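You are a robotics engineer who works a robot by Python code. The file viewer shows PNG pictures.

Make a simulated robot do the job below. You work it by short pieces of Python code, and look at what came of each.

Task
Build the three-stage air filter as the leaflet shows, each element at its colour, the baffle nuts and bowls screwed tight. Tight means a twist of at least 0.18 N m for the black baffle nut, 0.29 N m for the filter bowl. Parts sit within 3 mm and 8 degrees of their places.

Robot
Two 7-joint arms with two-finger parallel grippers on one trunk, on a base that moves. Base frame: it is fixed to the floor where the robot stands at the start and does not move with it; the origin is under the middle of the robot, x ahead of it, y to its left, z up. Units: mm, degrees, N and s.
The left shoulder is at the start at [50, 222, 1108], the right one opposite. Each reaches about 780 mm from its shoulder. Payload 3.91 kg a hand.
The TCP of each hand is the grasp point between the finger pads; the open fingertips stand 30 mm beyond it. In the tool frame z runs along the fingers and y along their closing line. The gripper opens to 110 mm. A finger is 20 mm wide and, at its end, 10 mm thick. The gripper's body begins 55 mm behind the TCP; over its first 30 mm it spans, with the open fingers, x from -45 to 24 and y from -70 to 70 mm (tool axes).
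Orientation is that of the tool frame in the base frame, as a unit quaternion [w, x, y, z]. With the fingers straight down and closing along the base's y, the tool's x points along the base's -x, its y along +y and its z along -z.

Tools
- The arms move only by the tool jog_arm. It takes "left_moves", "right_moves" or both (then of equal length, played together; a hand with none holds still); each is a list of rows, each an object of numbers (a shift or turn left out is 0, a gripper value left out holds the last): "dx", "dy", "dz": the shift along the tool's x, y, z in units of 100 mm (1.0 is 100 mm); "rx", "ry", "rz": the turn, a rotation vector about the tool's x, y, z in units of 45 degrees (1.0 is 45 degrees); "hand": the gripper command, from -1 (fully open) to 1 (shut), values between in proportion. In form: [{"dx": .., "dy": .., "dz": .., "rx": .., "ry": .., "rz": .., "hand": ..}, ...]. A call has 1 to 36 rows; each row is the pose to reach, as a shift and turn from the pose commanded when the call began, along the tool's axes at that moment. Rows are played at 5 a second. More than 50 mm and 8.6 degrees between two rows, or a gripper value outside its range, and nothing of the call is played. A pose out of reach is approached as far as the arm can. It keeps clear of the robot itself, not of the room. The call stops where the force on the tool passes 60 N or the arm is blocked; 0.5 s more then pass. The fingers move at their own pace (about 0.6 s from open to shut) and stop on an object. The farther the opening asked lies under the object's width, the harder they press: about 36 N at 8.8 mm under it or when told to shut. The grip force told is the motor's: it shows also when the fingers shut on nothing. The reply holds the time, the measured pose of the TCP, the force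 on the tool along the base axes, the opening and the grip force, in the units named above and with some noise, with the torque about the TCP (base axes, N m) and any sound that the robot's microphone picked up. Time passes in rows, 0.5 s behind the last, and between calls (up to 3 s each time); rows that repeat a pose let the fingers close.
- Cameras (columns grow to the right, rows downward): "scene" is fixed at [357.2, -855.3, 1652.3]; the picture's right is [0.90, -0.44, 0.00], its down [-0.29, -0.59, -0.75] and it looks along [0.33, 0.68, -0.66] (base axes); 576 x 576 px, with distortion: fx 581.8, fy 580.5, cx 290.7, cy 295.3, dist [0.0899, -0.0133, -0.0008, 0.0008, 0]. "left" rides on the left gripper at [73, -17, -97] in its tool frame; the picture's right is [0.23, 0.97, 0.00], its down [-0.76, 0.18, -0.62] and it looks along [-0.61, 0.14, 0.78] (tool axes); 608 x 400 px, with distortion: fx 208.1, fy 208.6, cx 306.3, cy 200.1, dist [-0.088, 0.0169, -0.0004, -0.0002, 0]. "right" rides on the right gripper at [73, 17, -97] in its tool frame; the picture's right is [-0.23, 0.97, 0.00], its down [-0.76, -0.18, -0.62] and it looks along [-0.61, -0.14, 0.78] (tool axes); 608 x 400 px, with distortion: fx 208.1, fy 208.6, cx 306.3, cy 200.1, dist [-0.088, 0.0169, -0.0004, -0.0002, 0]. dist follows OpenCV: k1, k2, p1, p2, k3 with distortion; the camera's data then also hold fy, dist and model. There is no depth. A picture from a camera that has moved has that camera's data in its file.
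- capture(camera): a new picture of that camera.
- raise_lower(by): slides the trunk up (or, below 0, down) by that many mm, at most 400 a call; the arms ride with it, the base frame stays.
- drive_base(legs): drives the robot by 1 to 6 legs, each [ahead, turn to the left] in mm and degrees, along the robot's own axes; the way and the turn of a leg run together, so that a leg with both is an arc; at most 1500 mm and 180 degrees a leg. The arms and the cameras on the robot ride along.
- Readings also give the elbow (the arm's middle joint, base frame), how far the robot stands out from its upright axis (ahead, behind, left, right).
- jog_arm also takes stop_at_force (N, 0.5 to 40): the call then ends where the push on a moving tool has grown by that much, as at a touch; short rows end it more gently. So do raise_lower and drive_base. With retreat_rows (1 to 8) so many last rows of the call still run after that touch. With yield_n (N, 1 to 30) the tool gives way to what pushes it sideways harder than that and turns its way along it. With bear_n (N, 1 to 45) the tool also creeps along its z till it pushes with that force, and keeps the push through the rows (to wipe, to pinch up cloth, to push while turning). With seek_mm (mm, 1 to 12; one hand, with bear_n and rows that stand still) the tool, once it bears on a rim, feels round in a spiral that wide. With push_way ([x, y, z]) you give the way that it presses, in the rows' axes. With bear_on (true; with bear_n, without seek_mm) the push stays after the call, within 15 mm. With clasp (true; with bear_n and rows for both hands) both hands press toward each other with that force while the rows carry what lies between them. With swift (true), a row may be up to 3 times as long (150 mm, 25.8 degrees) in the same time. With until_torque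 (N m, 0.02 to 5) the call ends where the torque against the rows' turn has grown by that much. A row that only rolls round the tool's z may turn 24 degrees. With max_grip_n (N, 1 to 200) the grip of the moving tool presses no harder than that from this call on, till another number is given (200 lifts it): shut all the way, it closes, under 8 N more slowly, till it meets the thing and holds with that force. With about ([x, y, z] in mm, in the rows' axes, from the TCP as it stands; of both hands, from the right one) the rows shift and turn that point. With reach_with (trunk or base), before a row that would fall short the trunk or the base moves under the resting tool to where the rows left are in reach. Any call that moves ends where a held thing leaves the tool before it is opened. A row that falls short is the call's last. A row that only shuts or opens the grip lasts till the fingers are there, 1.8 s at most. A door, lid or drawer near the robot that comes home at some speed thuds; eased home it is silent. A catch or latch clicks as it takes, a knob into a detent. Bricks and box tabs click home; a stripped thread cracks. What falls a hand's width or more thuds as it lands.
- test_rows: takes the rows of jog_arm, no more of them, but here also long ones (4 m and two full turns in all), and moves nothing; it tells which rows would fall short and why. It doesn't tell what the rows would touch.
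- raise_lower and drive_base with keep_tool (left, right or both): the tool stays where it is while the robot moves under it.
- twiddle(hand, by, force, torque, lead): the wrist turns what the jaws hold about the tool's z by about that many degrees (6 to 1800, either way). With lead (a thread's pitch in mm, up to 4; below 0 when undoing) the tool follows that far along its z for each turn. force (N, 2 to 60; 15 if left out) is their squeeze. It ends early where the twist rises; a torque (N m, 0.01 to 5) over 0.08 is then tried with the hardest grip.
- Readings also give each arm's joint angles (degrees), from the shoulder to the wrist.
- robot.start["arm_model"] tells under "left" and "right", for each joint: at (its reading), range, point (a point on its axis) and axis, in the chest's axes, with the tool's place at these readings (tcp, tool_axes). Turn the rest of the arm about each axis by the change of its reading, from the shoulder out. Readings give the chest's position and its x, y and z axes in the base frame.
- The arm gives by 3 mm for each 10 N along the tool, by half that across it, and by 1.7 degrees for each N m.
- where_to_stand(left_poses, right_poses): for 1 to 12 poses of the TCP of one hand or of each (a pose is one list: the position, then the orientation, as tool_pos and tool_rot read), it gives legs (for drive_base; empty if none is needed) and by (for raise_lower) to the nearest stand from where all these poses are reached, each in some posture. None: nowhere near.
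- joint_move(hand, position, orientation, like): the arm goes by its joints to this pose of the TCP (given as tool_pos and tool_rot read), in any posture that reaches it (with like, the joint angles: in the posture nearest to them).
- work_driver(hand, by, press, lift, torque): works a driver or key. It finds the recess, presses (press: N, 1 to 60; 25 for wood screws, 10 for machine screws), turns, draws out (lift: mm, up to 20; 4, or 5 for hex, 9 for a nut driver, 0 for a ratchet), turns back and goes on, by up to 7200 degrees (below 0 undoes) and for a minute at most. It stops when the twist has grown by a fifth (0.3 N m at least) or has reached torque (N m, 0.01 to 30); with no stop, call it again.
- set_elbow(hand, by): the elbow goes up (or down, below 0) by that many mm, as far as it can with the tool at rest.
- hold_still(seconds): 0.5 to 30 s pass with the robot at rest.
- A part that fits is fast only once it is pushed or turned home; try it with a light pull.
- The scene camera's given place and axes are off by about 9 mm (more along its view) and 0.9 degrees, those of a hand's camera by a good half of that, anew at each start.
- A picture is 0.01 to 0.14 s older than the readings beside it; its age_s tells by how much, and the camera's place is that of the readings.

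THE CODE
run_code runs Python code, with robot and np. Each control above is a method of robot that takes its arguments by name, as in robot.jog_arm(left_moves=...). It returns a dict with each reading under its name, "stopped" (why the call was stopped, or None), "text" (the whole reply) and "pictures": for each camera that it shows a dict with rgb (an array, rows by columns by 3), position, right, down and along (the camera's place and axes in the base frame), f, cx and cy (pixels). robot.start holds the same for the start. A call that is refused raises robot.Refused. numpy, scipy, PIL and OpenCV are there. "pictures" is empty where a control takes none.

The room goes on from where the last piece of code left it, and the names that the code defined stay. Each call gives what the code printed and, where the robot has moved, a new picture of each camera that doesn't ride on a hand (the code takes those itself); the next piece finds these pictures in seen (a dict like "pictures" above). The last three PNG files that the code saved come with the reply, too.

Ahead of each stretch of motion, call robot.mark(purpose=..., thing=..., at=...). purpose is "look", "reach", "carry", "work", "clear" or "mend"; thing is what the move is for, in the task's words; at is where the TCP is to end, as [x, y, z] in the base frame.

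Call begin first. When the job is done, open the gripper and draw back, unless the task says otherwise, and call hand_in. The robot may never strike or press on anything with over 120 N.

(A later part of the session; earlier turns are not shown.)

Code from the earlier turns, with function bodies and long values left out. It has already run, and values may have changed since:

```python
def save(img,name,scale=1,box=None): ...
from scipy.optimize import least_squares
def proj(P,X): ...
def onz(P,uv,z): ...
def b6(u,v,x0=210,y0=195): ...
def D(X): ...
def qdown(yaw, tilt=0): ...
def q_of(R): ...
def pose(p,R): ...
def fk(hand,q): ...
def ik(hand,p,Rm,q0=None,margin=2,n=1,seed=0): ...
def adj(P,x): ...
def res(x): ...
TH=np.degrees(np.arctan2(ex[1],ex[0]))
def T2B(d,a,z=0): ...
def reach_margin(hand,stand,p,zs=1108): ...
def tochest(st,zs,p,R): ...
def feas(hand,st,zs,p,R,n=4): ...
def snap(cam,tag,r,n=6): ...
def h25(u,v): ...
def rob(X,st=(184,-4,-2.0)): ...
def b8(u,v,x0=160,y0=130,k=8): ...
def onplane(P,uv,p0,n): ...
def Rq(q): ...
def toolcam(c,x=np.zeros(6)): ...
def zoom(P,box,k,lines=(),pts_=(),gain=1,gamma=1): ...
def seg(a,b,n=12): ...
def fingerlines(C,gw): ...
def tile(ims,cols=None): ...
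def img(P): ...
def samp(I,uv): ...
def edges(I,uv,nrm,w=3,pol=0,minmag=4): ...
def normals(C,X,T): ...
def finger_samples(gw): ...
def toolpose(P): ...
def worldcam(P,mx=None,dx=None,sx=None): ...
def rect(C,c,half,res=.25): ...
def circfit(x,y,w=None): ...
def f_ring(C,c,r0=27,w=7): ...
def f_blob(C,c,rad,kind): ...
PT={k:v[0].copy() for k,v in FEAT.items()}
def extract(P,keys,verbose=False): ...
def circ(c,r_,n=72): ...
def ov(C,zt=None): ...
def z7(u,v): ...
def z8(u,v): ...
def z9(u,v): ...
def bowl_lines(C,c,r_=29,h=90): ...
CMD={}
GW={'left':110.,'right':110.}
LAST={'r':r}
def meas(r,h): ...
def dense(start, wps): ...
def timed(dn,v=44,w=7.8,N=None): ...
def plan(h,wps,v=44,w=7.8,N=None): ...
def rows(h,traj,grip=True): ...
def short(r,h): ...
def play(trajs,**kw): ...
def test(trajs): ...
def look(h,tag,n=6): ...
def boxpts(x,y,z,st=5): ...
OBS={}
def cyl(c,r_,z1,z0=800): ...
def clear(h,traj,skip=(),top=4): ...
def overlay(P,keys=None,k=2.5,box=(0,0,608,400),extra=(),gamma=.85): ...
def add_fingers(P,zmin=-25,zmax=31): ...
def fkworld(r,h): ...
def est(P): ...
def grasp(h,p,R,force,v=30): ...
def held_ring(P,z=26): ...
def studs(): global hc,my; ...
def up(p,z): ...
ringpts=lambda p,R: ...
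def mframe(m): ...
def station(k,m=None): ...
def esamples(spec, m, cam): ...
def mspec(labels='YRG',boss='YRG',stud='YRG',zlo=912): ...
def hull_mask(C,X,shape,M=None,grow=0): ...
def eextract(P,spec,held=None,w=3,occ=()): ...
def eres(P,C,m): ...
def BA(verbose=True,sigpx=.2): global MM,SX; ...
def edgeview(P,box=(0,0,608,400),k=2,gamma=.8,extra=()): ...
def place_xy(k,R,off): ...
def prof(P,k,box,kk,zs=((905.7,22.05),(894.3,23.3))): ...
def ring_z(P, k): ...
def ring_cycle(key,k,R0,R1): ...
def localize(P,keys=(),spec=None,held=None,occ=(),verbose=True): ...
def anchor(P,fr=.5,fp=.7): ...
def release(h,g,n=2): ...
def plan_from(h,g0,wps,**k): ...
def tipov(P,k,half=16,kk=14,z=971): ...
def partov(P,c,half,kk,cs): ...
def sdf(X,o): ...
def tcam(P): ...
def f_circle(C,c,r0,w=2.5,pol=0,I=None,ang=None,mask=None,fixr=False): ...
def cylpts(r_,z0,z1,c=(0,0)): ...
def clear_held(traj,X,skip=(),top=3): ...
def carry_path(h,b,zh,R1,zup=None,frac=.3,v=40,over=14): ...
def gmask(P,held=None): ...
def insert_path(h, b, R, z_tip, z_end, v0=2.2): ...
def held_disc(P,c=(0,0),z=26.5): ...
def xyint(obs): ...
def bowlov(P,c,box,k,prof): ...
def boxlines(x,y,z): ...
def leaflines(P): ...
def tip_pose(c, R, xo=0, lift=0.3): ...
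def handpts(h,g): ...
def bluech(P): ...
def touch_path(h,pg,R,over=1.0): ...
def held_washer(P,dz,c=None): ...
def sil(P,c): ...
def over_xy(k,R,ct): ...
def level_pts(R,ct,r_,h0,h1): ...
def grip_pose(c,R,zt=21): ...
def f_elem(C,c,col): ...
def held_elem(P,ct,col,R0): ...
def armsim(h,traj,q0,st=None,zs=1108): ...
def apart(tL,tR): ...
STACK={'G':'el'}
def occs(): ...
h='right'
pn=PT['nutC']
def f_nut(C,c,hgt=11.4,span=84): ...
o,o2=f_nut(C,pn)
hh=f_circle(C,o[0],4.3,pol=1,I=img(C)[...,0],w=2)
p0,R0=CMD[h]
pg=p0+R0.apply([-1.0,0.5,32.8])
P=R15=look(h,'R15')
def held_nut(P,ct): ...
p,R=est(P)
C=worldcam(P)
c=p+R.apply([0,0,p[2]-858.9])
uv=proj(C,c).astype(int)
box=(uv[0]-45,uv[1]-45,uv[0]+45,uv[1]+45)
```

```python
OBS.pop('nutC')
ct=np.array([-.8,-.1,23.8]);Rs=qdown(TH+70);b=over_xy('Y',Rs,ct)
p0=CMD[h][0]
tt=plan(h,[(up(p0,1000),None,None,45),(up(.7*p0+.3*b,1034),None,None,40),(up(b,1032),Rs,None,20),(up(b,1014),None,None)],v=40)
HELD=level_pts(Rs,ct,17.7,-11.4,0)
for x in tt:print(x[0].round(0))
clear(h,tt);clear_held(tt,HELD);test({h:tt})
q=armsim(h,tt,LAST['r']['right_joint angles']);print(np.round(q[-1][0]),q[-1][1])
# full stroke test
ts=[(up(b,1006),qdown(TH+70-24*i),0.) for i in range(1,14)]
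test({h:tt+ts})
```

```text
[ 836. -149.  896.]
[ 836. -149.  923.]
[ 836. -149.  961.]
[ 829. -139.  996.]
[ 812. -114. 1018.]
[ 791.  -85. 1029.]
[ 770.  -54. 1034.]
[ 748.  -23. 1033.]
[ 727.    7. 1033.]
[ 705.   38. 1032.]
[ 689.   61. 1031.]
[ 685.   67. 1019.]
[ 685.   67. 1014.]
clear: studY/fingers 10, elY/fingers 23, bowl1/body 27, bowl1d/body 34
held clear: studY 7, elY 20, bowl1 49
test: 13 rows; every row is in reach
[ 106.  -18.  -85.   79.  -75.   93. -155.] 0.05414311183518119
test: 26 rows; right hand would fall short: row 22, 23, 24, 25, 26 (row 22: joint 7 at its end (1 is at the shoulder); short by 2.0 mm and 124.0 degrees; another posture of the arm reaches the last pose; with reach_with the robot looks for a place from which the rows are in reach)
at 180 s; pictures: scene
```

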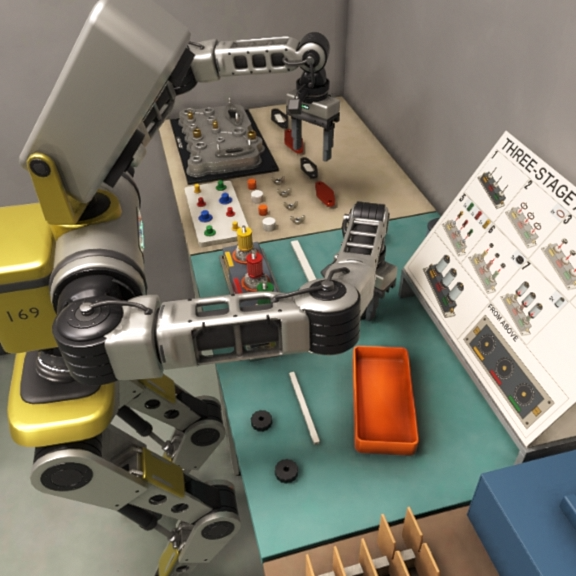

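```python
robot.mark(purpose='carry',thing='black baffle nut',at=[float(x) for x in up(b,1006)])
r=play({h:tt})
P=R16=look(h,'R16');localize(P,[],mspec('YRG','YRG','',zlo=960),HELD,occs())
p,R=est(P);C=worldcam(P);c=p+R.apply(ct);print('nut top',c,station('Y'))
save(edgeview(P,extra=[circ(c,17.6,48),circ(c,4.5,48),circ(up(station('Y'),972),3.9,24),circ(up(station('Y'),959),15.2,24),circ(PT['h3'],4,12),circ(PT['h4'],4,12),circ(PT['h1'],4,12),circ(PT['h2'],4,12)]),'a.png')
```

```text
right t 183.0 pos [ 683.7   64.8 1015.6] err [-1.13 -2.6   1.6 ] [ 0.26  0.01 -0.11] F [-0.1, -0.1, -0.4] M [0.03, -0.01, 0.01] w 35.3 17.5 q [ 106  -17  -85   80  -75   93 -154] chest [358.5, -35.1, 1107.5] stopped None
  >> right joints allow a turn about the tool's z of: [230.0, -20.0] | stops so far: 1
loc R16 [-0.52 -0.53  0.33 -0.01  0.01  0.02] sd [0.24 0.24 0.58] pts [] est [ 683.5    64.33 1015.79] cmd [ 684.83   67.4  1014.  ]
   edges [(18, 0.06), (12, 0.09), (31, 0.06)]
nut top [684.    65.09 991.99] [685.32  68.04   0.  ]
at 183 s; pictures: scene, a.png
```

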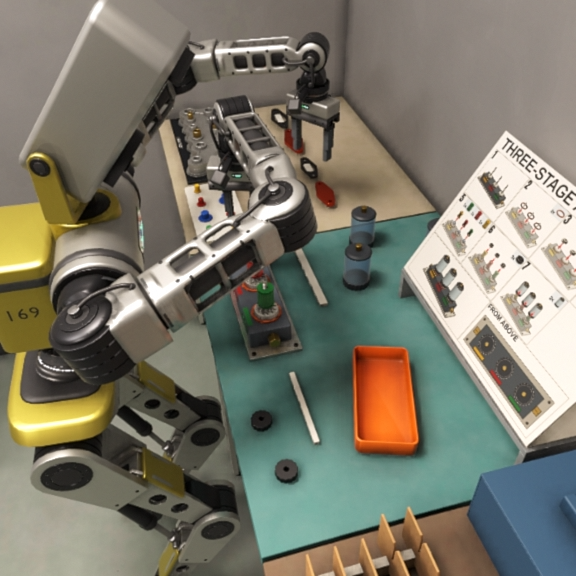

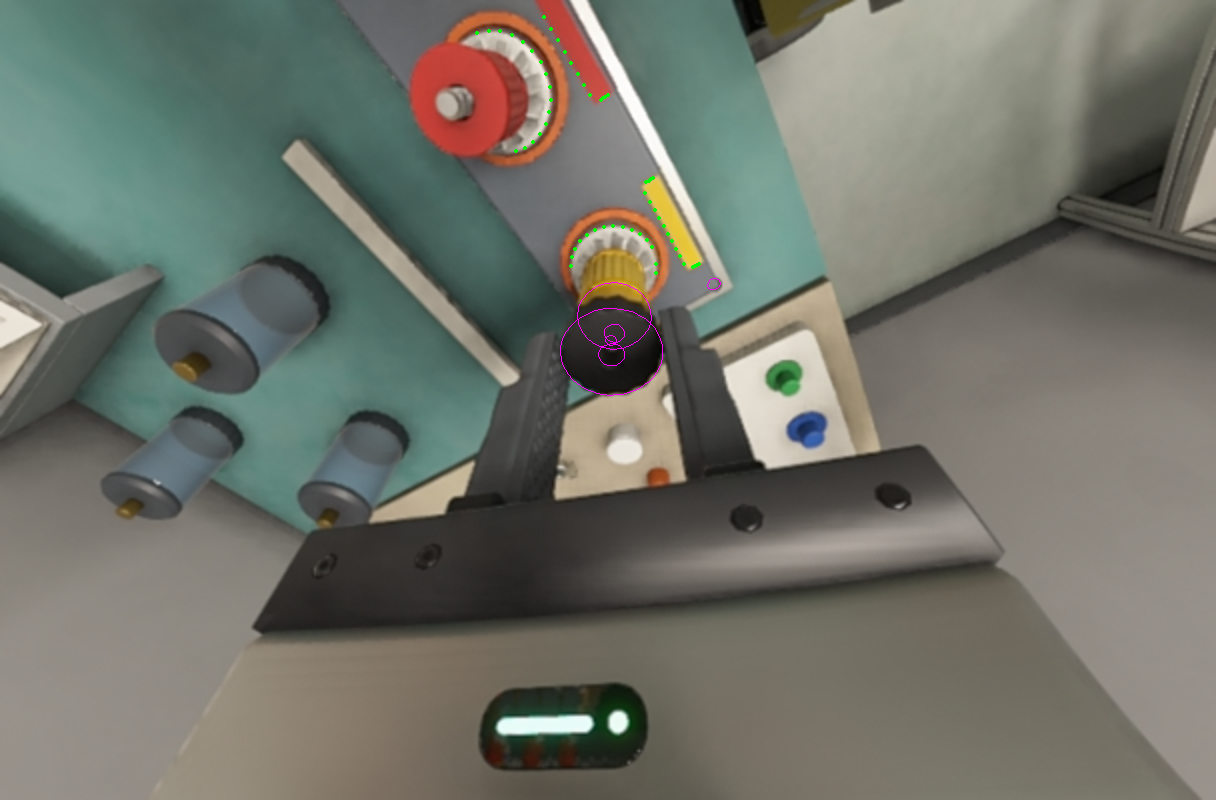

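```python
anchor(P,fp=.85)
g=GW[h]
ti=[(up(b,z),Rs,g) for z in (1012.5,1010.5,1009.5,1008,1006.5,1005,1003.5,1002,1000.5,999,997.5,996)]
robot.mark(purpose='carry',thing='black baffle nut',at=[float(x) for x in up(b,1003)])
r=play({h:ti},stop_at_force=4)
P=R17=look(h,'R17');localize(P,['h3'],mspec('YRG','YRG','',zlo=960),HELD,occs())
p,R=est(P);C=worldcam(P);c=p+R.apply(ct);print('nut top',c,station('Y'))
def nutview(P,ct,k):
    p,R=est(P);C=worldcam(P);c=p+R.apply(ct);uv=proj(C,c).astype(int);box=(uv[0]-45,uv[1]-55,uv[0]+45,uv[1]+35)
    return tile([zoom(P,box,7,[],gamma=.5),zoom(P,box,7,[proj(C,circ(c,17.6,48)),proj(C,circ(c-[0,0,11],17.6,48)),proj(C,circ(c,4.5,48)),proj(C,circ(up(station(k),972),3.9,24))],gamma=.5)])
save(nutview(P,ct,'Y'),'a.png')
```

```text
anchor [-1.33 -3.07  1.79] [ 0.28 -0.03 -0.03]
right t 186.0 pos [684.9  68.4 998.7] err [0.07 1.   2.7 ] [ 0.31 -0.09 -0.21] F [-0.4, -1.1, 0.6] M [-0.04, -0.07, 0.03] w 35.3 17.4 q [ 104  -18  -87   80  -77   91 -154] chest [358.5, -35.1, 1107.4] stopped stopped in row 12 (right hand): the force on the tool changed by as much as was asked; the commanded pose now lies on the row's line, as far along as the tool got
  >> right joints allow a turn about the tool's z of: [230.0, -20.0] | stops so far: 1 | stopped in row 12 (right hand): the force on the tool changed by as much as was asked; the commanded pose now lies on the row's line, as far along as the tool got
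loc R17 [ 0.12 -0.57  0.51 -0.03  0.03  0.07] sd [0.22 0.21 0.49] pts [ 0.7 -1.7] est [684.75  67.3  998.07] cmd [684.9  68.4 998.7]
   edges [(17, 0.02), (12, 0.09), (31, 0.07)]
nut top [685.27  68.07 974.28] [685.32  68.04   0.  ]
at 186 s; pictures: scene, a.png
```

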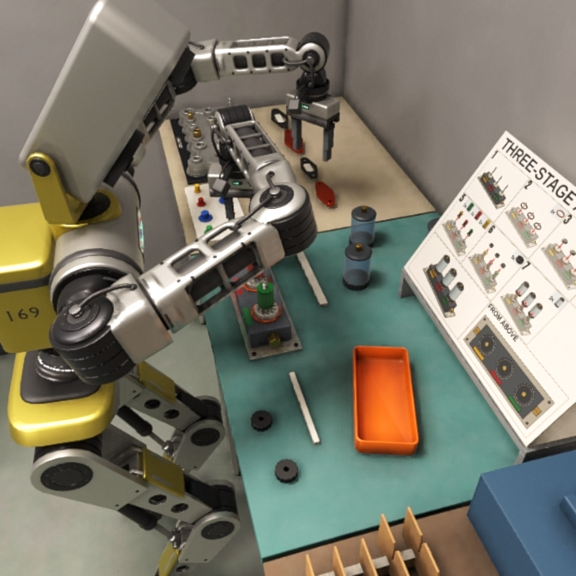

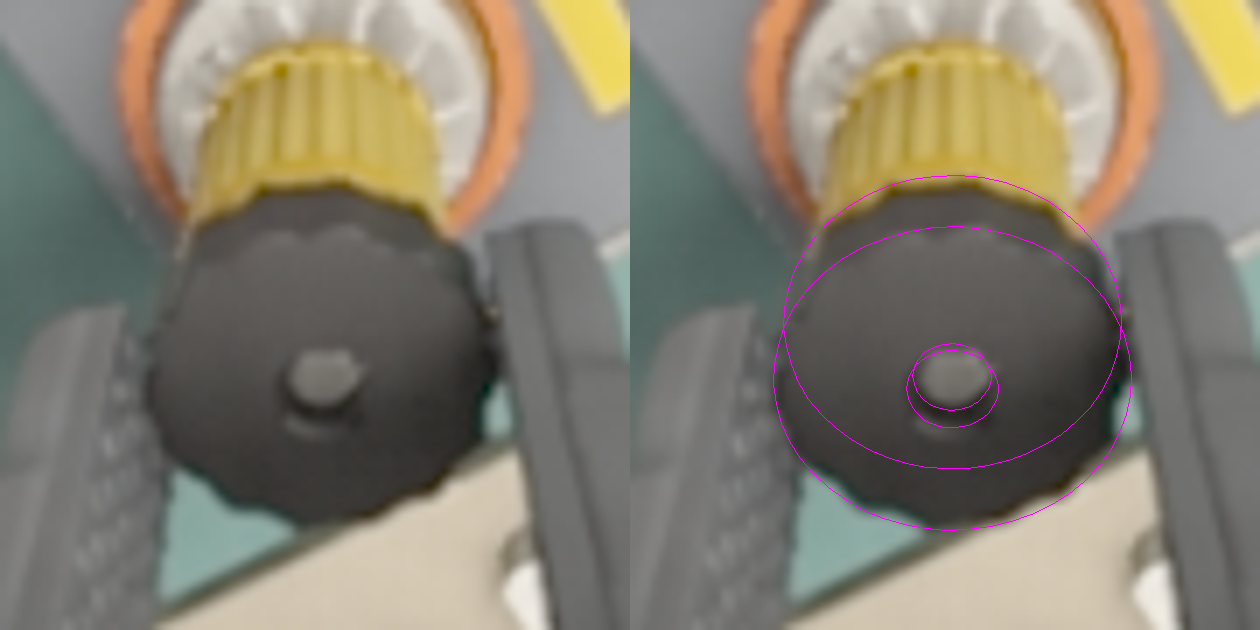

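```python
def roll(h,deg,step=24,about=None,first=None,**kw):
    sg=np.sign(deg);A=[];a=0;s=first or step/2
    while a<abs(deg)-1e-6:
        a=min(abs(deg),a+s);A.append(a);s=step
    rr=[dict(rz=float(sg*a/45)) for a in A]
    if about is not None:kw['about']=[float(x) for x in about]
    p0,R0=meas(LAST['r'],h)
    r=robot.jog_arm(**{h+'_moves':rr},**kw);LAST['r']=r;CMD[h]=meas(r,h);short(r,h)
    print('dz',CMD[h][0]-p0,'roll',np.degrees((R0.inv()*CMD[h][1]).as_rotvec()))
    return r
robot.mark(purpose='work',thing='black baffle nut',at=[float(x) for x in up(b,994)])
r=roll(h,222,23.5,about=ct,bear_n=4,until_torque=0.2)
P=R18=look(h,'R18');localize(P,[],mspec('YRG','YRG','',zlo=960),HELD,occs())
p,R=est(P);C=worldcam(P);c=p+R.apply(ct);print('nut top',c,station('Y'))
save(edgeview(P),'b.png');save(nutview(P,ct,'Y'),'a.png')
```

```text
right t 188.7 pos [683.7  67.6 997.8] err [0. 0. 0.] [0. 0. 0.] F [-1.6, -4.0, 3.6] M [-0.19, 0.11, 0.03] w 34.9 16.7 q [ 122  -19 -102   80  -55   75   60] chest [358.2, -35.5, 1107.4] stopped None
  >> right joints allow a turn about the tool's z of: [20.0, -240.0] | stops so far: 1
dz [-1.2 -0.8 -0.9] roll [  -0.67    0.23 -138.38]
loc R18 [ 0.73  1.02  2.91  0.01 -0.01  0.02] sd [0.42 0.3  1.1 ] pts [] est [ 684.29   68.04 1000.56] cmd [683.7  67.6 997.8]
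   edges [(3, 0.14), (4, 0.56), (22, 0.36)]
nut top [683.38  67.82 976.77] [685.32  68.04   0.  ]
at 189 s; pictures: scene, b.png, a.png
```

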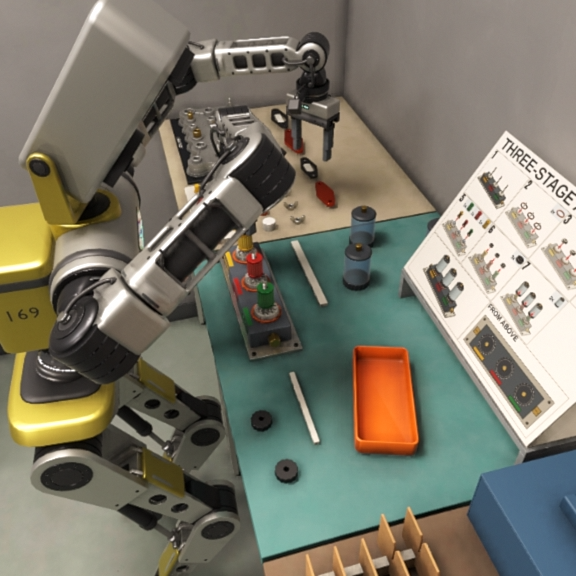

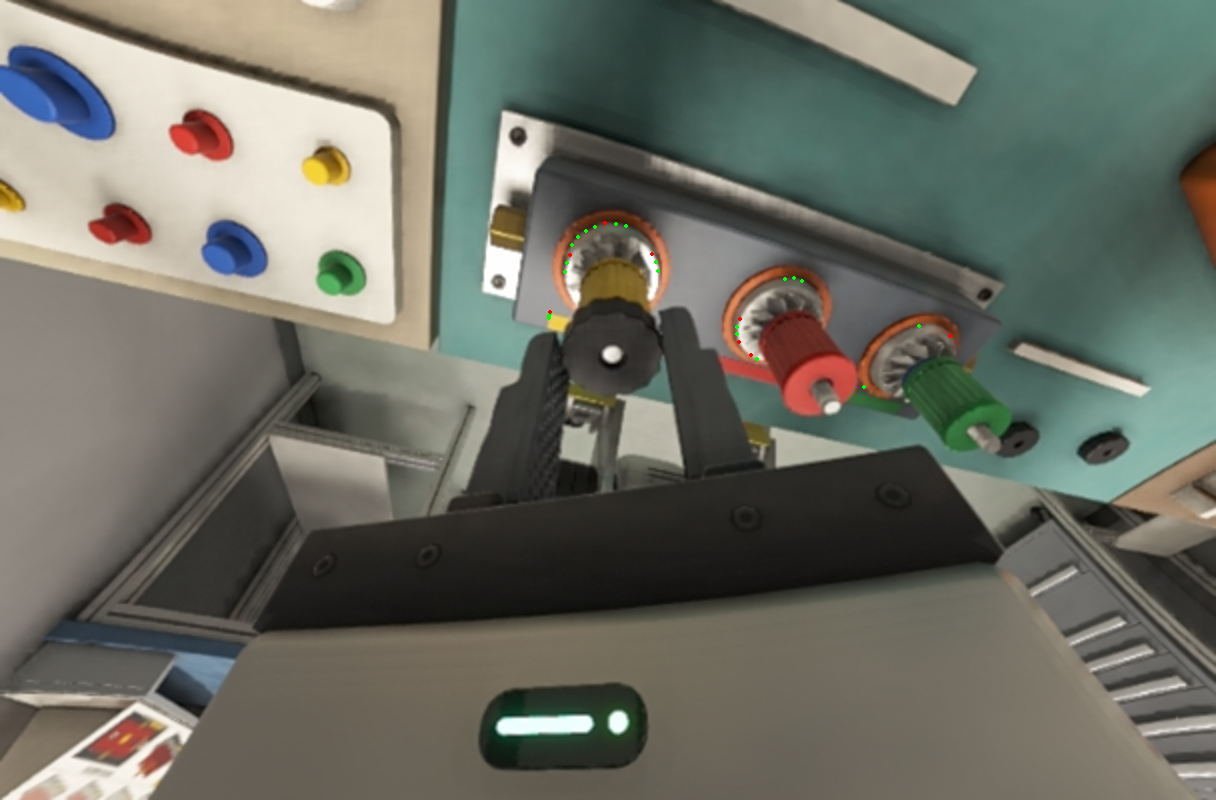

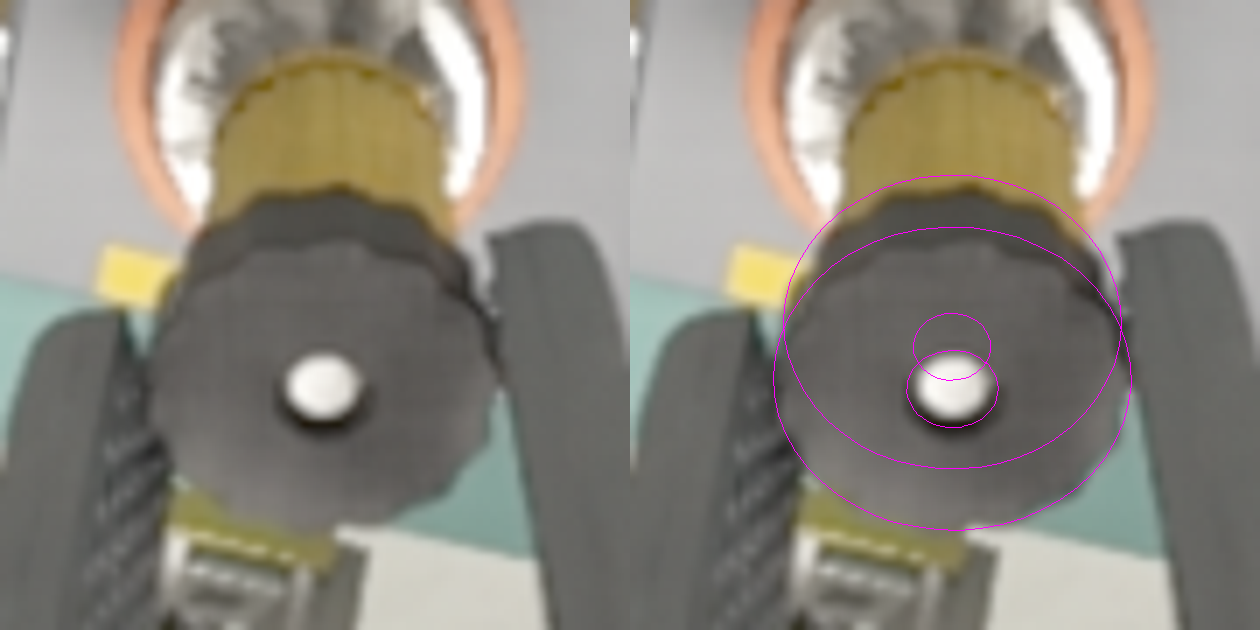

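```python
P['dx']=np.zeros(6);localize(P,['h2','h3','h4'])
p,R=est(P);C=worldcam(P);c=p+R.apply(ct);print('nut top',c,station('Y'),np.degrees(np.arccos(-R.apply([0,0,1])[2])))
o=f_circle(C,up(station('Y'),972),3.5,pol=-1,I=img(C)[...,1],w=3);print(o)
o=f_circle(C,up(station('R'),972),3.5,pol=-1,I=img(C)[...,1],w=2);print(o,station('R'))
print(LAST['r']['text'])
```

```text
loc R18 [ 2.81  1.2  -0.88  0.02 -0.03 -0.02] sd [0.32 0.36 0.44] pts [-0.1  0.1  0.2 -0.3 -0.3 -0.1] est [686.38  68.23 996.77] cmd [683.7  67.6 997.8]
nut top [685.48  68.01 972.97] [685.32  68.04   0.  ] 0.30638398051972643
(array([685.28,  68.02, 972.  ]), 3.22, 0.06, 60)
(array([669.01, -20.46, 972.  ]), 3.07, 0.06, 56) [669.05 -20.48   0.  ]
t: 188.7
left_tool_pos: [915.1, 215.3, 1035.3]
left_tool_rot: [0.0, -0.211, 0.977, 0.001]
left_force: [1.2, 0.7, -0.9]
left_moment: [-0.02, 0.0, -0.01]
left_grip_width: 73.0
left_grip_force: 0.1
left_joint angles: [118.2, 55.8, -110.3, 79.8, -75.5, 96.2, -120.8]
left_elbow: [670.5, 357.9, 1188.6]
right_tool_pos: [683.7, 67.6, 997.8]
right_tool_rot: [0.001, 0.988, 0.154, -0.002]
right_force: [-1.6, -4.0, 3.6]
right_moment: [-0.19, 0.11, 0.03]
right_grip_width: 34.9
right_grip_force: 16.7
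right_joint angles: [122.0, -19.2, -102.3, 80.1, -54.9, 75.3, 60.4]
right_elbow: [611.2, -202.6, 1252.9]
right joints allow a turn about the tool's z of: [20.0, -240.0]
trunk travel left (down, up): [-351.0, 132.0]
robot x, y, heading: [359.6, -33.5, -13.1]
stands out: [539.0, 293.0, 522.0, 293.0]
chest position: [358.2, -35.5, 1107.4]
chest axes: [[0.9743, -0.2253, 0.0003], [0.2253, 0.9743, 0.0006], [-0.0004, -0.0005, 1.0]]
stops so far: 1
at 189 s; pictures: none, as the robot has not moved
```

```python
robot.mark(purpose='work',thing='black baffle nut',at=[float(x) for x in up(station('Y'),993)])
r=robot.twiddle(hand='right',by=1440,force=15,torque=0.27,lead=1.5);LAST['r']=r
CMD[h]=meas(r,h);GW[h]=r['right_grip_width'];short(r,h)
P=R19=look(h,'R19')
save(edgeview(P),'b.png')
```

```text
right t 253.7 pos [684.5  66.3 994.2] err [0. 0. 0.] [0. 0. 0.] F [0.3, 0.9, 1.2] M [0.0, 0.0, -0.01] w 53.4 0.1 q [107 -17 -90  81 -73  87  21] chest [358.5, -35.1, 1107.5] stopped the twist at the wrist rose to the torque asked for
  >> stops so far: 1 | fingers rolled: 888.0 | strokes: 7 | stopped: the twist at the wrist rose to the torque asked for
at 254 s; pictures: scene, b.png
```

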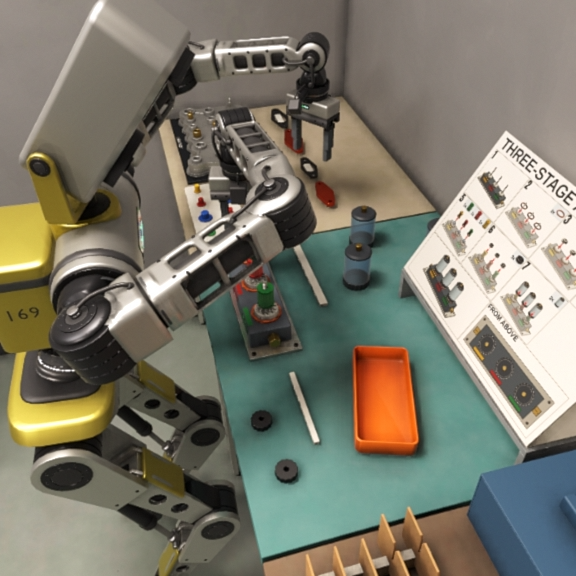

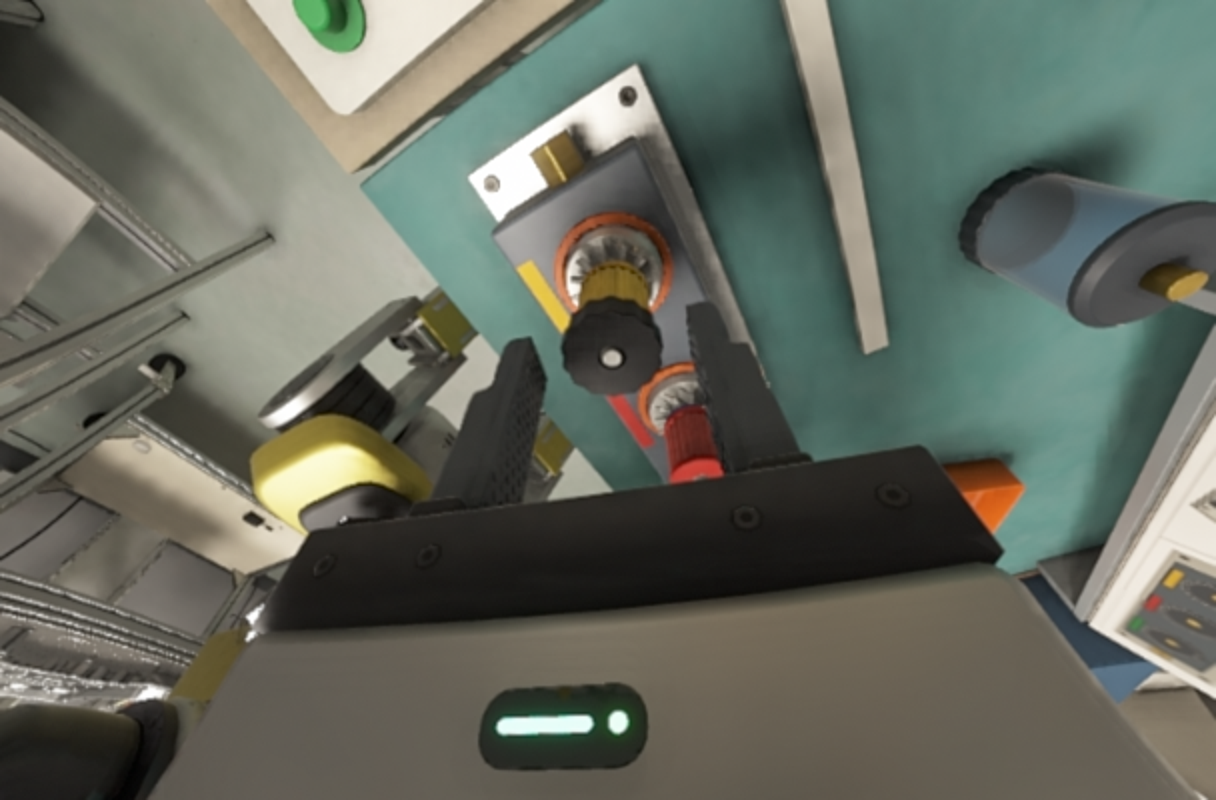

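```python
localize(P,['h3','h4'],mspec('Y','Y','',zlo=960),None,occs())
def nut_z(P,k,zs=np.arange(967,976,.25),span=60):
    C=worldcam(P);I=img(C);c=station(k);d=c-C['position'];a0=np.degrees(np.arctan2(d[1],d[0]))
    out=[]
    o=f_circle(C,up(c,972),3.3,pol=-1,I=I[...,1],w=2);print('stud tip',o,c)
    uv=proj(C,up(c,970)).astype(int);box=(uv[0]-45,uv[1]-55,uv[0]+45,uv[1]+35)
    return tile([zoom(P,box,7,[],gamma=.5),zoom(P,box,7,[proj(C,circ(up(c,969.5),17.6,48)),proj(C,circ(up(c,959),17.6,48)),proj(C,circ(up(c,972),3.3,24))],gamma=.5)])
save(nut_z(P,'Y'),'a.png')
```

```text
loc R19 [ 1.36  3.22 -0.48  0.03 -0.02  0.02] sd [0.31 0.27 0.67] pts [ 0.2  0.1 -0.3 -0.4] est [686.06  68.77 993.48] cmd [684.5  66.3 994.2]
   edges [(7, 0.1), (4, 0.06), (6, 0.15)]
stud tip (array([685.56,  68.41, 972.  ]), 3.13, 0.07, 60) [685.32  68.04   0.  ]
at 254 s; pictures: a.png
```

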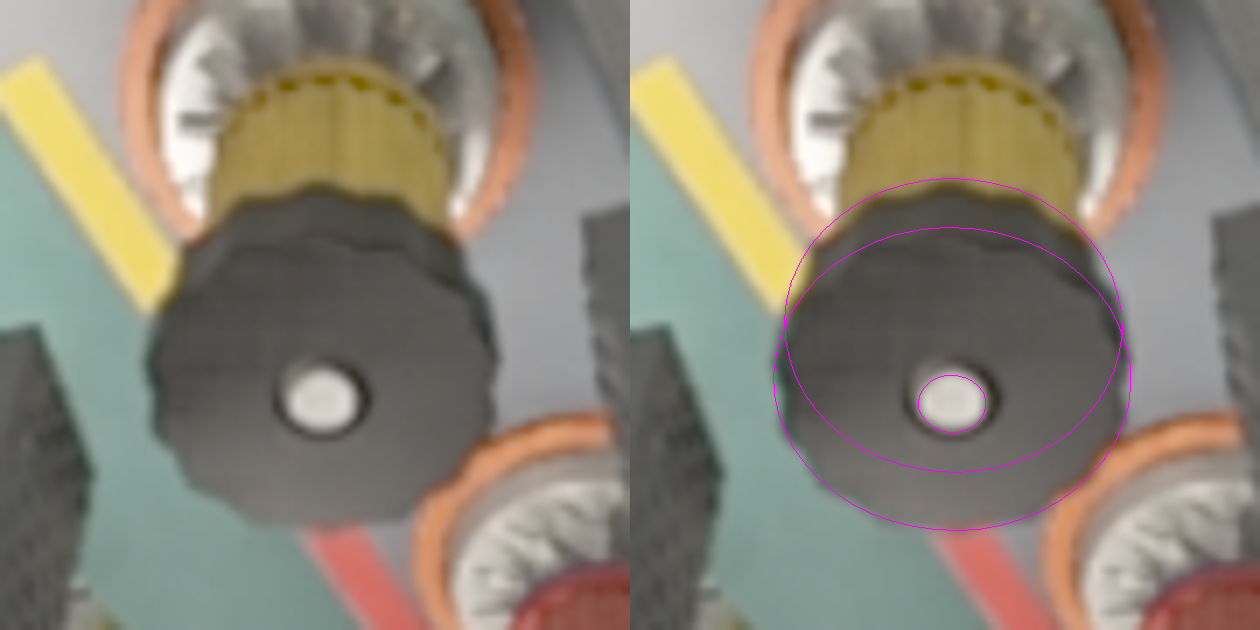

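```python
STACK['Y']='nut';OBS['nutY']=cyl(station('Y'),18,971)
anchor(P,fp=.5)
def yawof(R):
    x=-R.apply([1,0,0]);return np.degrees(np.arctan2(x[1],x[0]))
print(yawof(CMD[h][1])-TH)
pn=PT['nutA'];p0=CMD[h][0];Rn=qdown(TH-15)
t=plan(h,[(up(p0,1036),None,None,25),(up(.12*p0+.88*pn,1030),qdown(TH-25),50,60),(up(pn,960),Rn,None,30),(up(pn,915),None,None)])
for x in t:print(x[0].round(0),round(x[2],1),round(yawof(x[1])-TH))
clear(h,t[1:],top=6);test({h:t})
q=armsim(h,t,LAST['r']['right_joint angles']);print(np.round(q[-1][0]),q[-1][1])
clear(h,[(up(pn,881),Rn,50)],skip=('nutA',))
```

```text
anchor [ 1.56  2.47 -0.72] [ 0.02 -0.08  0.06]
-106.32836613928795
[ 685.   68. 1009.] 53.4 -106
[ 682.   55. 1034.] 53.3 -104
[ 671.   16. 1035.] 53.0 -96
[ 660.  -22. 1035.] 52.7 -89
[ 649.  -61. 1034.] 52.3 -81
[ 638.  -99. 1034.] 52.0 -73
[ 627. -138. 1033.] 51.7 -66
[ 617. -176. 1032.] 51.4 -58
[ 606. -215. 1032.] 51.1 -51
[ 595. -253. 1031.] 50.8 -43
[ 584. -292. 1031.] 50.4 -35
[ 573. -331. 1024.] 50.1 -28
[ 563. -366. 1002.] 50.0 -21
[ 556. -392.  969.] 50.0 -17
[ 553. -400.  939.] 50.0 -15
[ 553. -400.  921.] 50.0 -15
[ 553. -400.  915.] 50.0 -15
clear: nutA/fingers 24, studG/fingers 30, nutY/fingers 32, studR/fingers 33, studY/fingers 37, elG/fingers 42
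test: 17 rows; every row is in reach
[  78.   89.  -79.  140.  -91.   90. -117.] 0.11056715085964774
clear: nutB/fingers 42, nutB/body 78, tray/body 83, tray/fingers 93
at 254 s; pictures: scene
```

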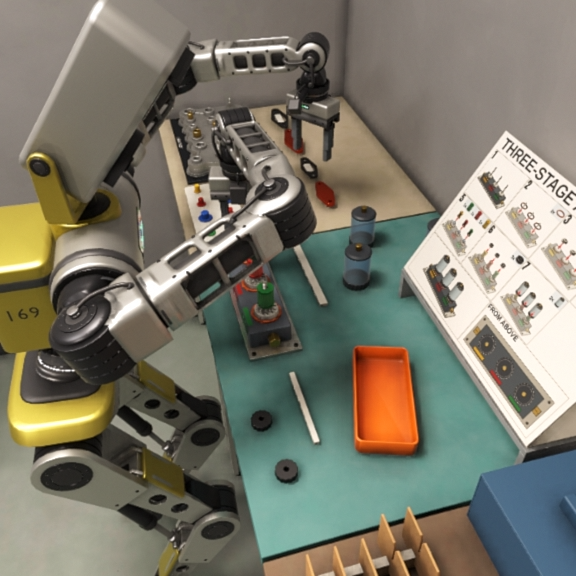

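```python
robot.mark(purpose='reach',thing='black baffle nut',at=[float(x) for x in up(pn,882)])
r=play({h:t})
P=R20=look(h,'R20')
def find_nut(P,pn):
    C=worldcam(P);o,o2=f_nut(C,pn);hh=f_circle(C,o[0],4.3,pol=1,I=img(C)[...,0],w=2);print(o,o2,hh)
    p,R=est(P);v=[R.inv().apply(x[0]-p) for x in (o,o2,hh)];print(v)
    uv=proj(C,pn).astype(int);box=(uv[0]-35,uv[1]-35,uv[0]+35,uv[1]+35)
    save(tile([zoom(P,box,9,[],gamma=.5),zoom(P,box,9,[proj(C,circ(o[0],o[1],48)),proj(C,circ(o2[0],o2[1],48)),proj(C,circ(hh[0],hh[1],48))],gamma=.5)]),'a.png')
    return v
save(edgeview(P),'b.png')
v=find_nut(P,pn)
```

```text
right t 257.6 pos [ 555.4 -400.3  913.9] err [ 1.98  0.17 -1.1 ] [0.39 0.15 0.27] F [-0.1, 0.5, 0.0] M [0.0, -0.02, 0.05] w 50.5 0.1 q [  75   89  -76  139  -91   89 -118] chest [358.5, -35.1, 1107.4] stopped None
  >> right joints allow a turn about the tool's z of: [290.0, -50.0] | stops so far: 1
(array([ 553.73, -401.56,  858.88]), 17.51, 0.28, 57) (array([ 554.66, -402.4 ,  847.48]), 17.9, 0.32, 57) (array([ 553.62, -401.48,  858.88]), 4.68, 0.09, 36)
[array([ 0.96, -1.92, 55.04]), array([-0.28, -2.34, 66.44]), array([ 1.09, -1.9 , 55.04])]
at 258 s; pictures: scene, b.png, a.png
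```

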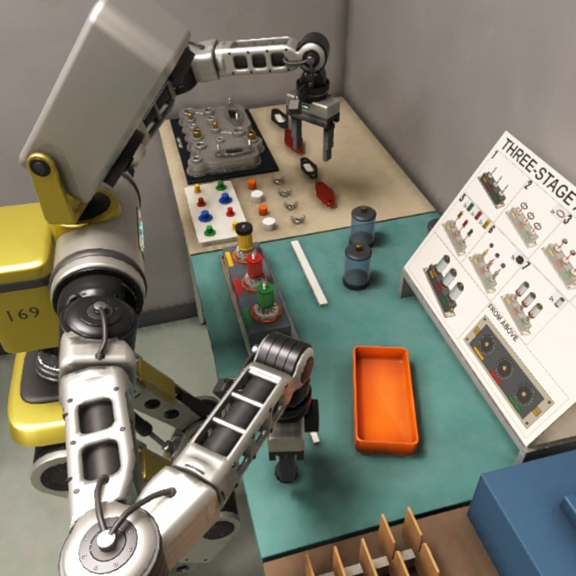

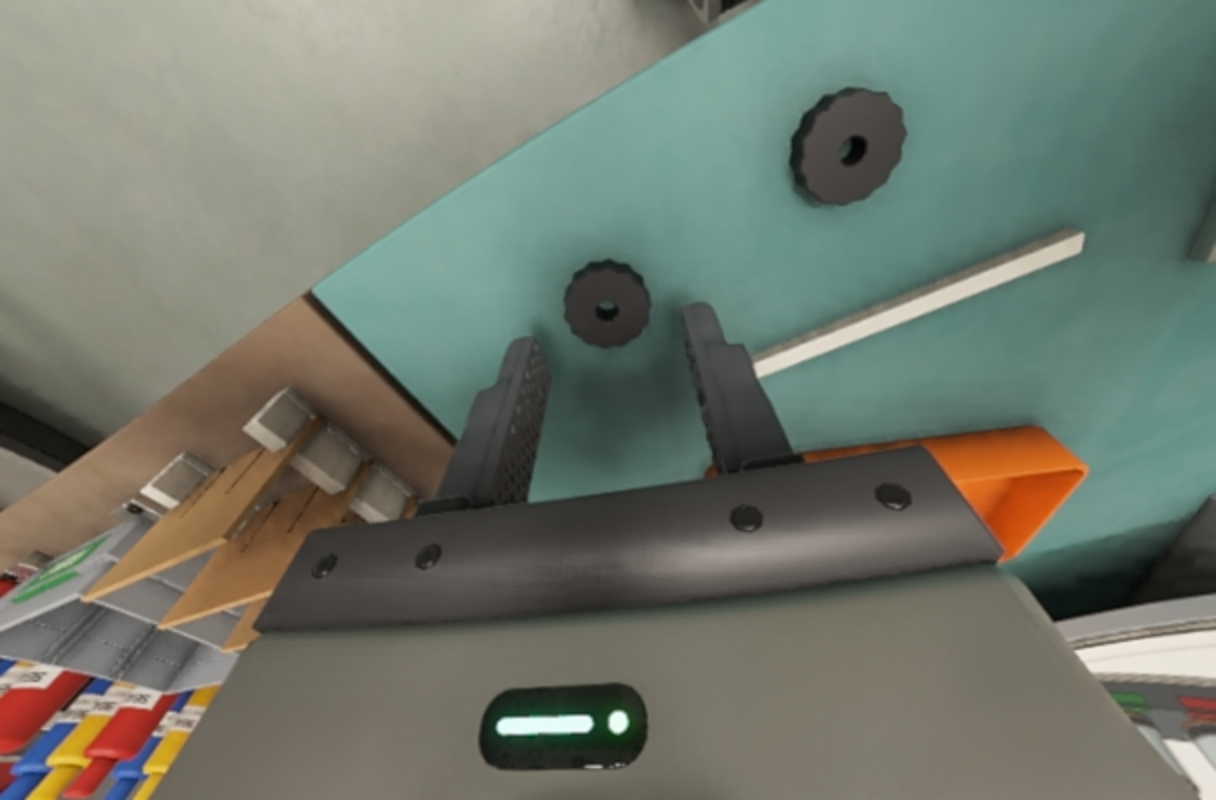

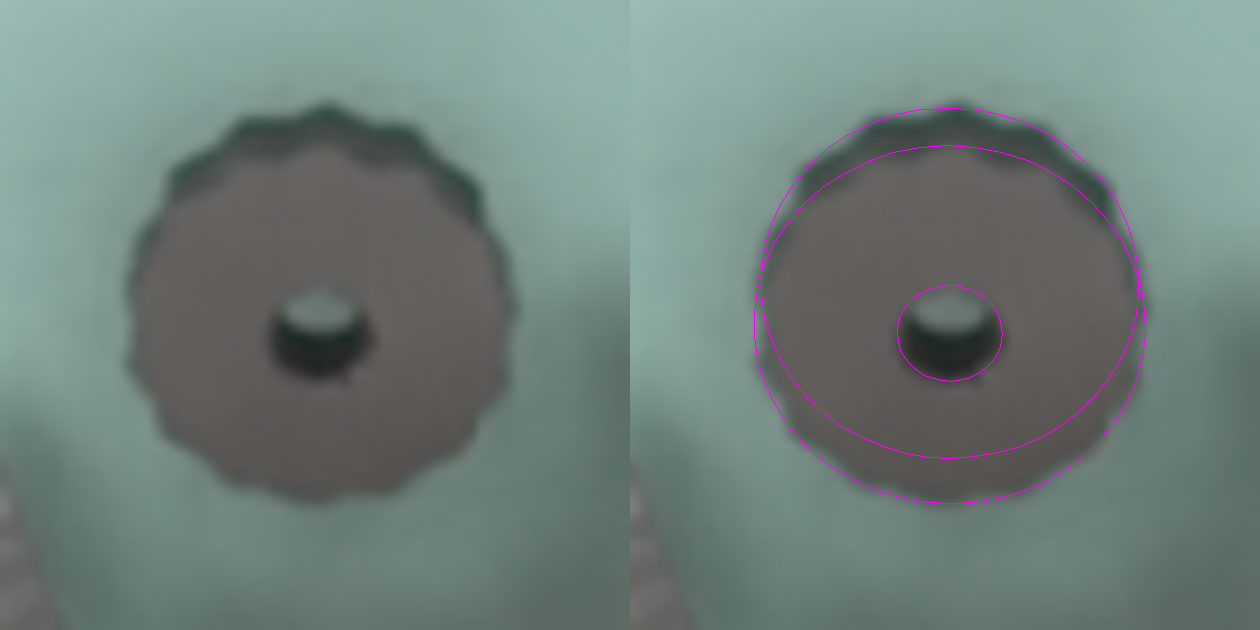

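```python
p0,R0=CMD[h]
pg=p0+R0.apply([0.6,-2.0,31.8]);print(pg)
r=grasp(h,pg,R0,20)
P=R21=look(h,'R21')
def held_nut(P,zt=None):
    p,R=est(P);C=worldcam(P);zt=zt or p[2]-858.5;c=p+R.apply([0,0,zt]);I=img(C)[...,1];d=c-C['position'];a0=np.degrees(np.arctan2(d[1],d[0]));out=[]
    for cc,aa in((c,a0),(c-[0,0,10.6],a0+180)):
        th=np.radians(aa+np.arange(-39,39.1,1.5));cc=cc.copy()
        for it in range(3):
            X=np.c_[cc[0]+17.3*np.cos(th),cc[1]+17.3*np.sin(th),np.full(len(th),cc[2])];a,n=normals(C,X,np.c_[-np.sin(th),np.cos(th),0*th]);n*=np.sign(((a-proj(C,cc))*n).sum(1))[:,None]
            e,ok,_=edges(I,a,n,w=3,pol=1,minmag=2)
            if ok.sum()<8:break
            Y=onz(C,e[ok],cc[2])[:,:2];so=least_squares(lambda x:np.linalg.norm(Y-x,axis=1)-17.3,cc[:2],loss='soft_l1');cc[:2]=so.x
        out.append(R.inv().apply(cc-p));print('n',ok.sum(),out[-1])
    uv=proj(C,c).astype(int);box=(uv[0]-45,uv[1]-45,uv[0]+45,uv[1]+45)
    save(tile([zoom(P,box,7,[],gamma=.5),zoom(P,box,7,[proj(C,circ(c,17.6,48)),proj(C,circ(c-[0,0,10.6],17.6,48)),proj(C,circ(c,4.6,48))],gamma=.5)]),'a.png')
    return out
held_nut(R15);print('now');held_nut(P)
```

```text
[ 552.02 -402.01  883.2 ]
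right t 259.9 pos [ 552.8 -402.9  883.7] err [ 0.78 -0.89  0.5 ] [ 0.34 -0.08  0.16] F [-0.2, 0.2, -0.7] M [-0.04, 0.0, -0.03] w 35.0 16.7 q [  70   89  -79  139  -97   84 -118] chest [358.5, -35.1, 1107.4] stopped None
  >> right joints allow a turn about the tool's z of: [290.0, -50.0] | stops so far: 1
n 43 [-0.85 -2.69 23.93]
n 53 [-0.87 -0.07 34.54]
now
n 36 [ 0.18 -3.77 24.71]
n 53 [ 0.09 -0.18 35.33]
at 260 s; pictures: scene, a.png
```

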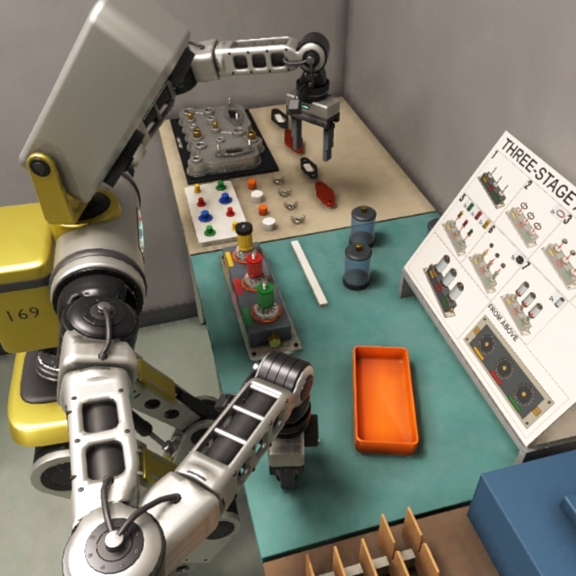

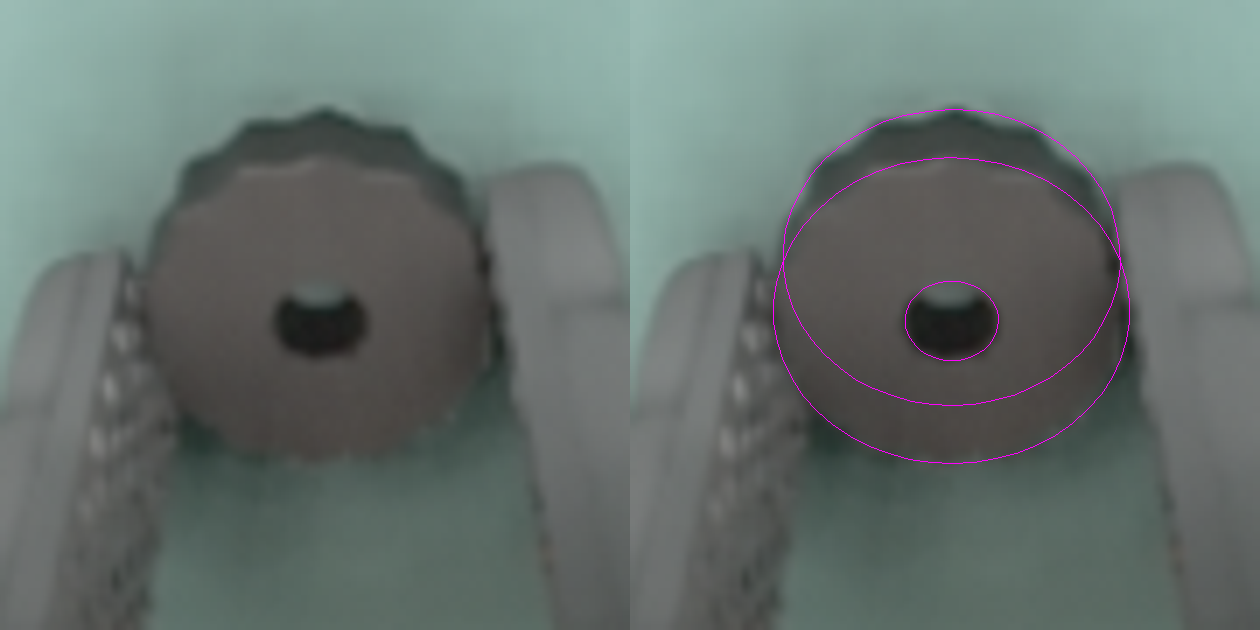

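```python
OBS.pop('nutA')
ct=np.array([.1,-.2,24.7]);Rs=qdown(TH+70);b=over_xy('R',Rs,ct)
p0=CMD[h][0]
tt=plan(h,[(up(p0,950),None,None,40),(up(.6*p0+.4*b,1036),qdown(TH+20),None,45),(up(b,1034),Rs,None,20),(up(b,1015),None,None)],v=42)
HELD=level_pts(Rs,ct,17.7,-11.4,0)
print(len(tt));clear(h,tt);clear_held(tt,HELD);rt=test({h:tt})
q=armsim(h,tt,LAST['r']['right_joint angles']);print(np.round(q[-1][0]),q[-1][1])
if 'every row is in reach' in rt['text']:
    robot.mark(purpose='carry',thing='black baffle nut',at=[float(x) for x in up(b,999)])
    r=play({h:tt})
    P=R22=look(h,'R22');localize(P,[],mspec('YRG','YRG','',zlo=960),HELD,occs())
    p,R=est(P);C=worldcam(P);c=p+R.apply(ct);print('nut top',c,station('R'))
    save(edgeview(P,extra=[circ(c,17.6,48),circ(up(station('R'),972),3.9,24),circ(up(station('R'),959),15.2,24),circ(up(station('G'),972),3.3,24)]+[circ(PT[k],4,12) for k in('h1','h2','h3','h4')]),'a.png')
```

```text
16
clear: studR/fingers 11, elR/fingers 24, studG/fingers 31, elG/fingers 44
held clear: studR 7, elR 20, studG 27
test: 16 rows; every row is in reach
[  94.   -3.  -75.  100.  -84.  104. -149.] 0.059466290727188655
right t 263.6 pos [ 667.8  -21.2 1013.9] err [-1.13 -0.91 -1.1 ] [ 0.37 -0.18  0.05] F [0.5, -0.2, 0.4] M [0.01, 0.0, -0.01] w 35.0 17.5 q [ 101   -1  -81  100  -78   97 -150] chest [357.2, -35.3, 1108.4] stopped None
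  >> right joints allow a turn about the tool's z of: [350.0, -20.0] | stops so far: 1
loc R22 [-0.34 -0.17  0.71  0.    0.01  0.02] sd [0.25 0.23 0.45] pts [] est [ 667.75  -20.88 1014.7 ] cmd [ 668.93  -20.29 1015.  ]
   edges [(13, 0.07), (20, 0.13), (29, 0.08)]
nut top [667.96 -20.89 990.  ] [669.05 -20.48   0.  ]
at 264 s; pictures: scene, a.png
```

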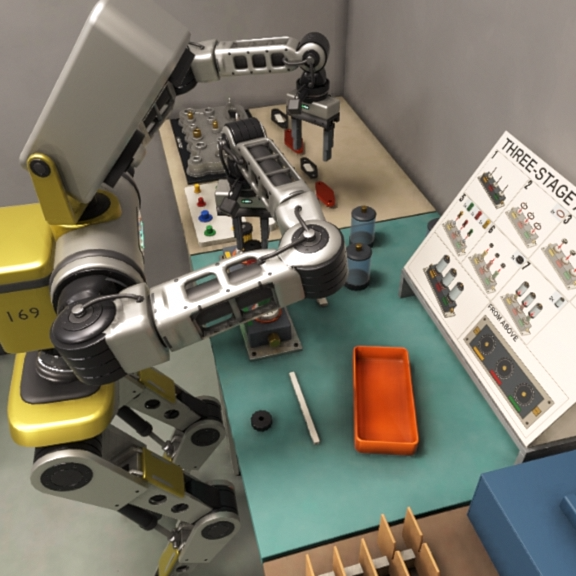

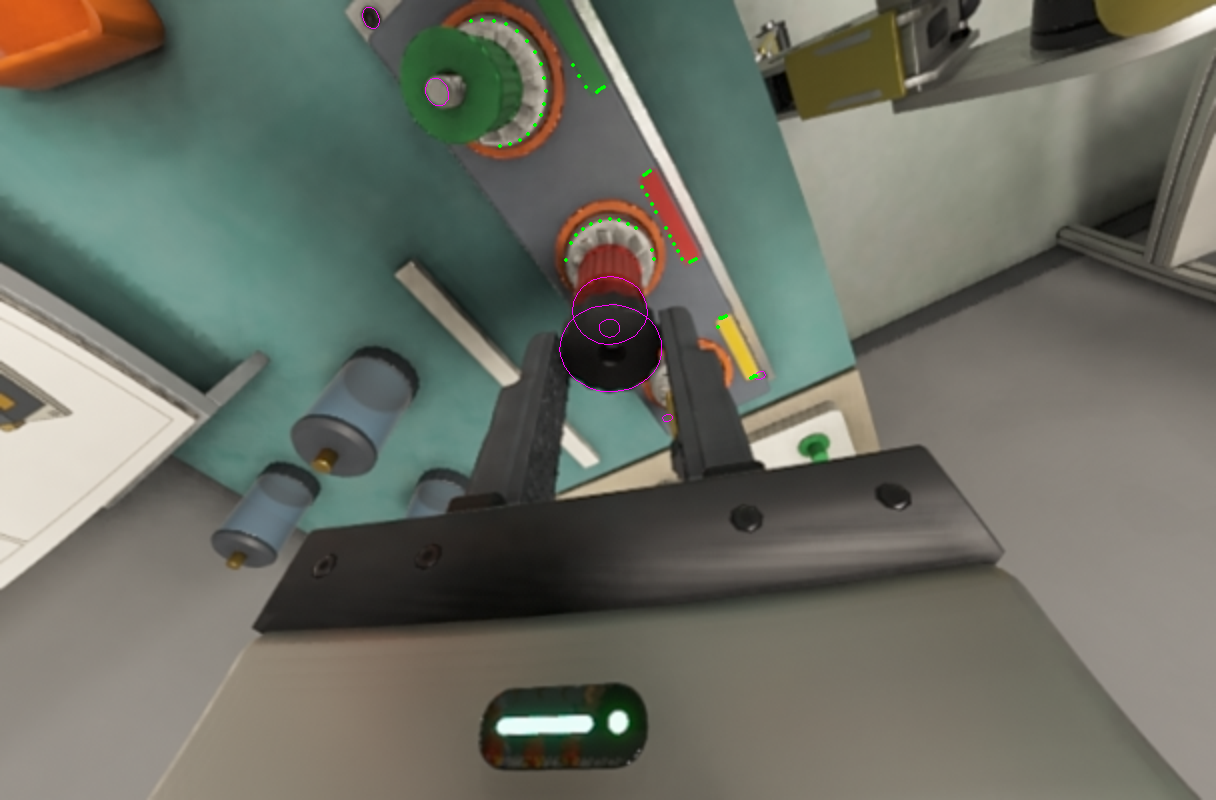

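```python
anchor(P,fp=.85)
g=GW[h]
ti=[(up(b,z),Rs,g) for z in (1012.5,1010,1008,1006,1004,1002,1000.5,999,998,997,996)]
robot.mark(purpose='carry',thing='black baffle nut',at=[float(x) for x in up(b,999)])
r=play({h:ti},stop_at_force=4)
P=R23=look(h,'R23');localize(P,[],mspec('YRG','YRG','',zlo=960),HELD,occs())
p,R=est(P);C=worldcam(P);c=p+R.apply(ct);print('nut top',c,station('R'))
save(nutview(P,ct,'R'),'a.png')
```

```text
anchor [-1.18 -0.59 -0.3 ] [ 0.42 -0.21  0.12]
right t 266.4 pos [668.8 -20.1 998.9] err [-0.13  0.19  2.9 ] [-0.01  0.26  0.2 ] F [0.1, -0.4, -0.2] M [0.01, 0.0, 0.02] w 34.7 21.3 q [  99   -1  -82  101  -79   96 -150] chest [357.2, -35.2, 1108.3] stopped stopped in row 11 (right hand): the force on the tool changed by as much as was asked; the commanded pose now lies on the row's line, as far along as the tool got
  >> right joints allow a turn about the tool's z of: [350.0, -20.0] | stops so far: 1 | stopped in row 11 (right hand): the force on the tool changed by as much as was asked; the commanded pose now lies on the row's line, as far along as the tool got
loc R23 [ 0.2  -0.26 -0.39 -0.01 -0.01  0.02] sd [0.22 0.2  0.41] pts [] est [669.07 -20.33 999.23] cmd [668.8 -20.1 998.9]
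   edges [(12, 0.14), (19, 0.11), (33, 0.08)]
nut top [669.11 -20.51 974.53] [669.05 -20.48   0.  ]
at 266 s; pictures: scene, a.png
```

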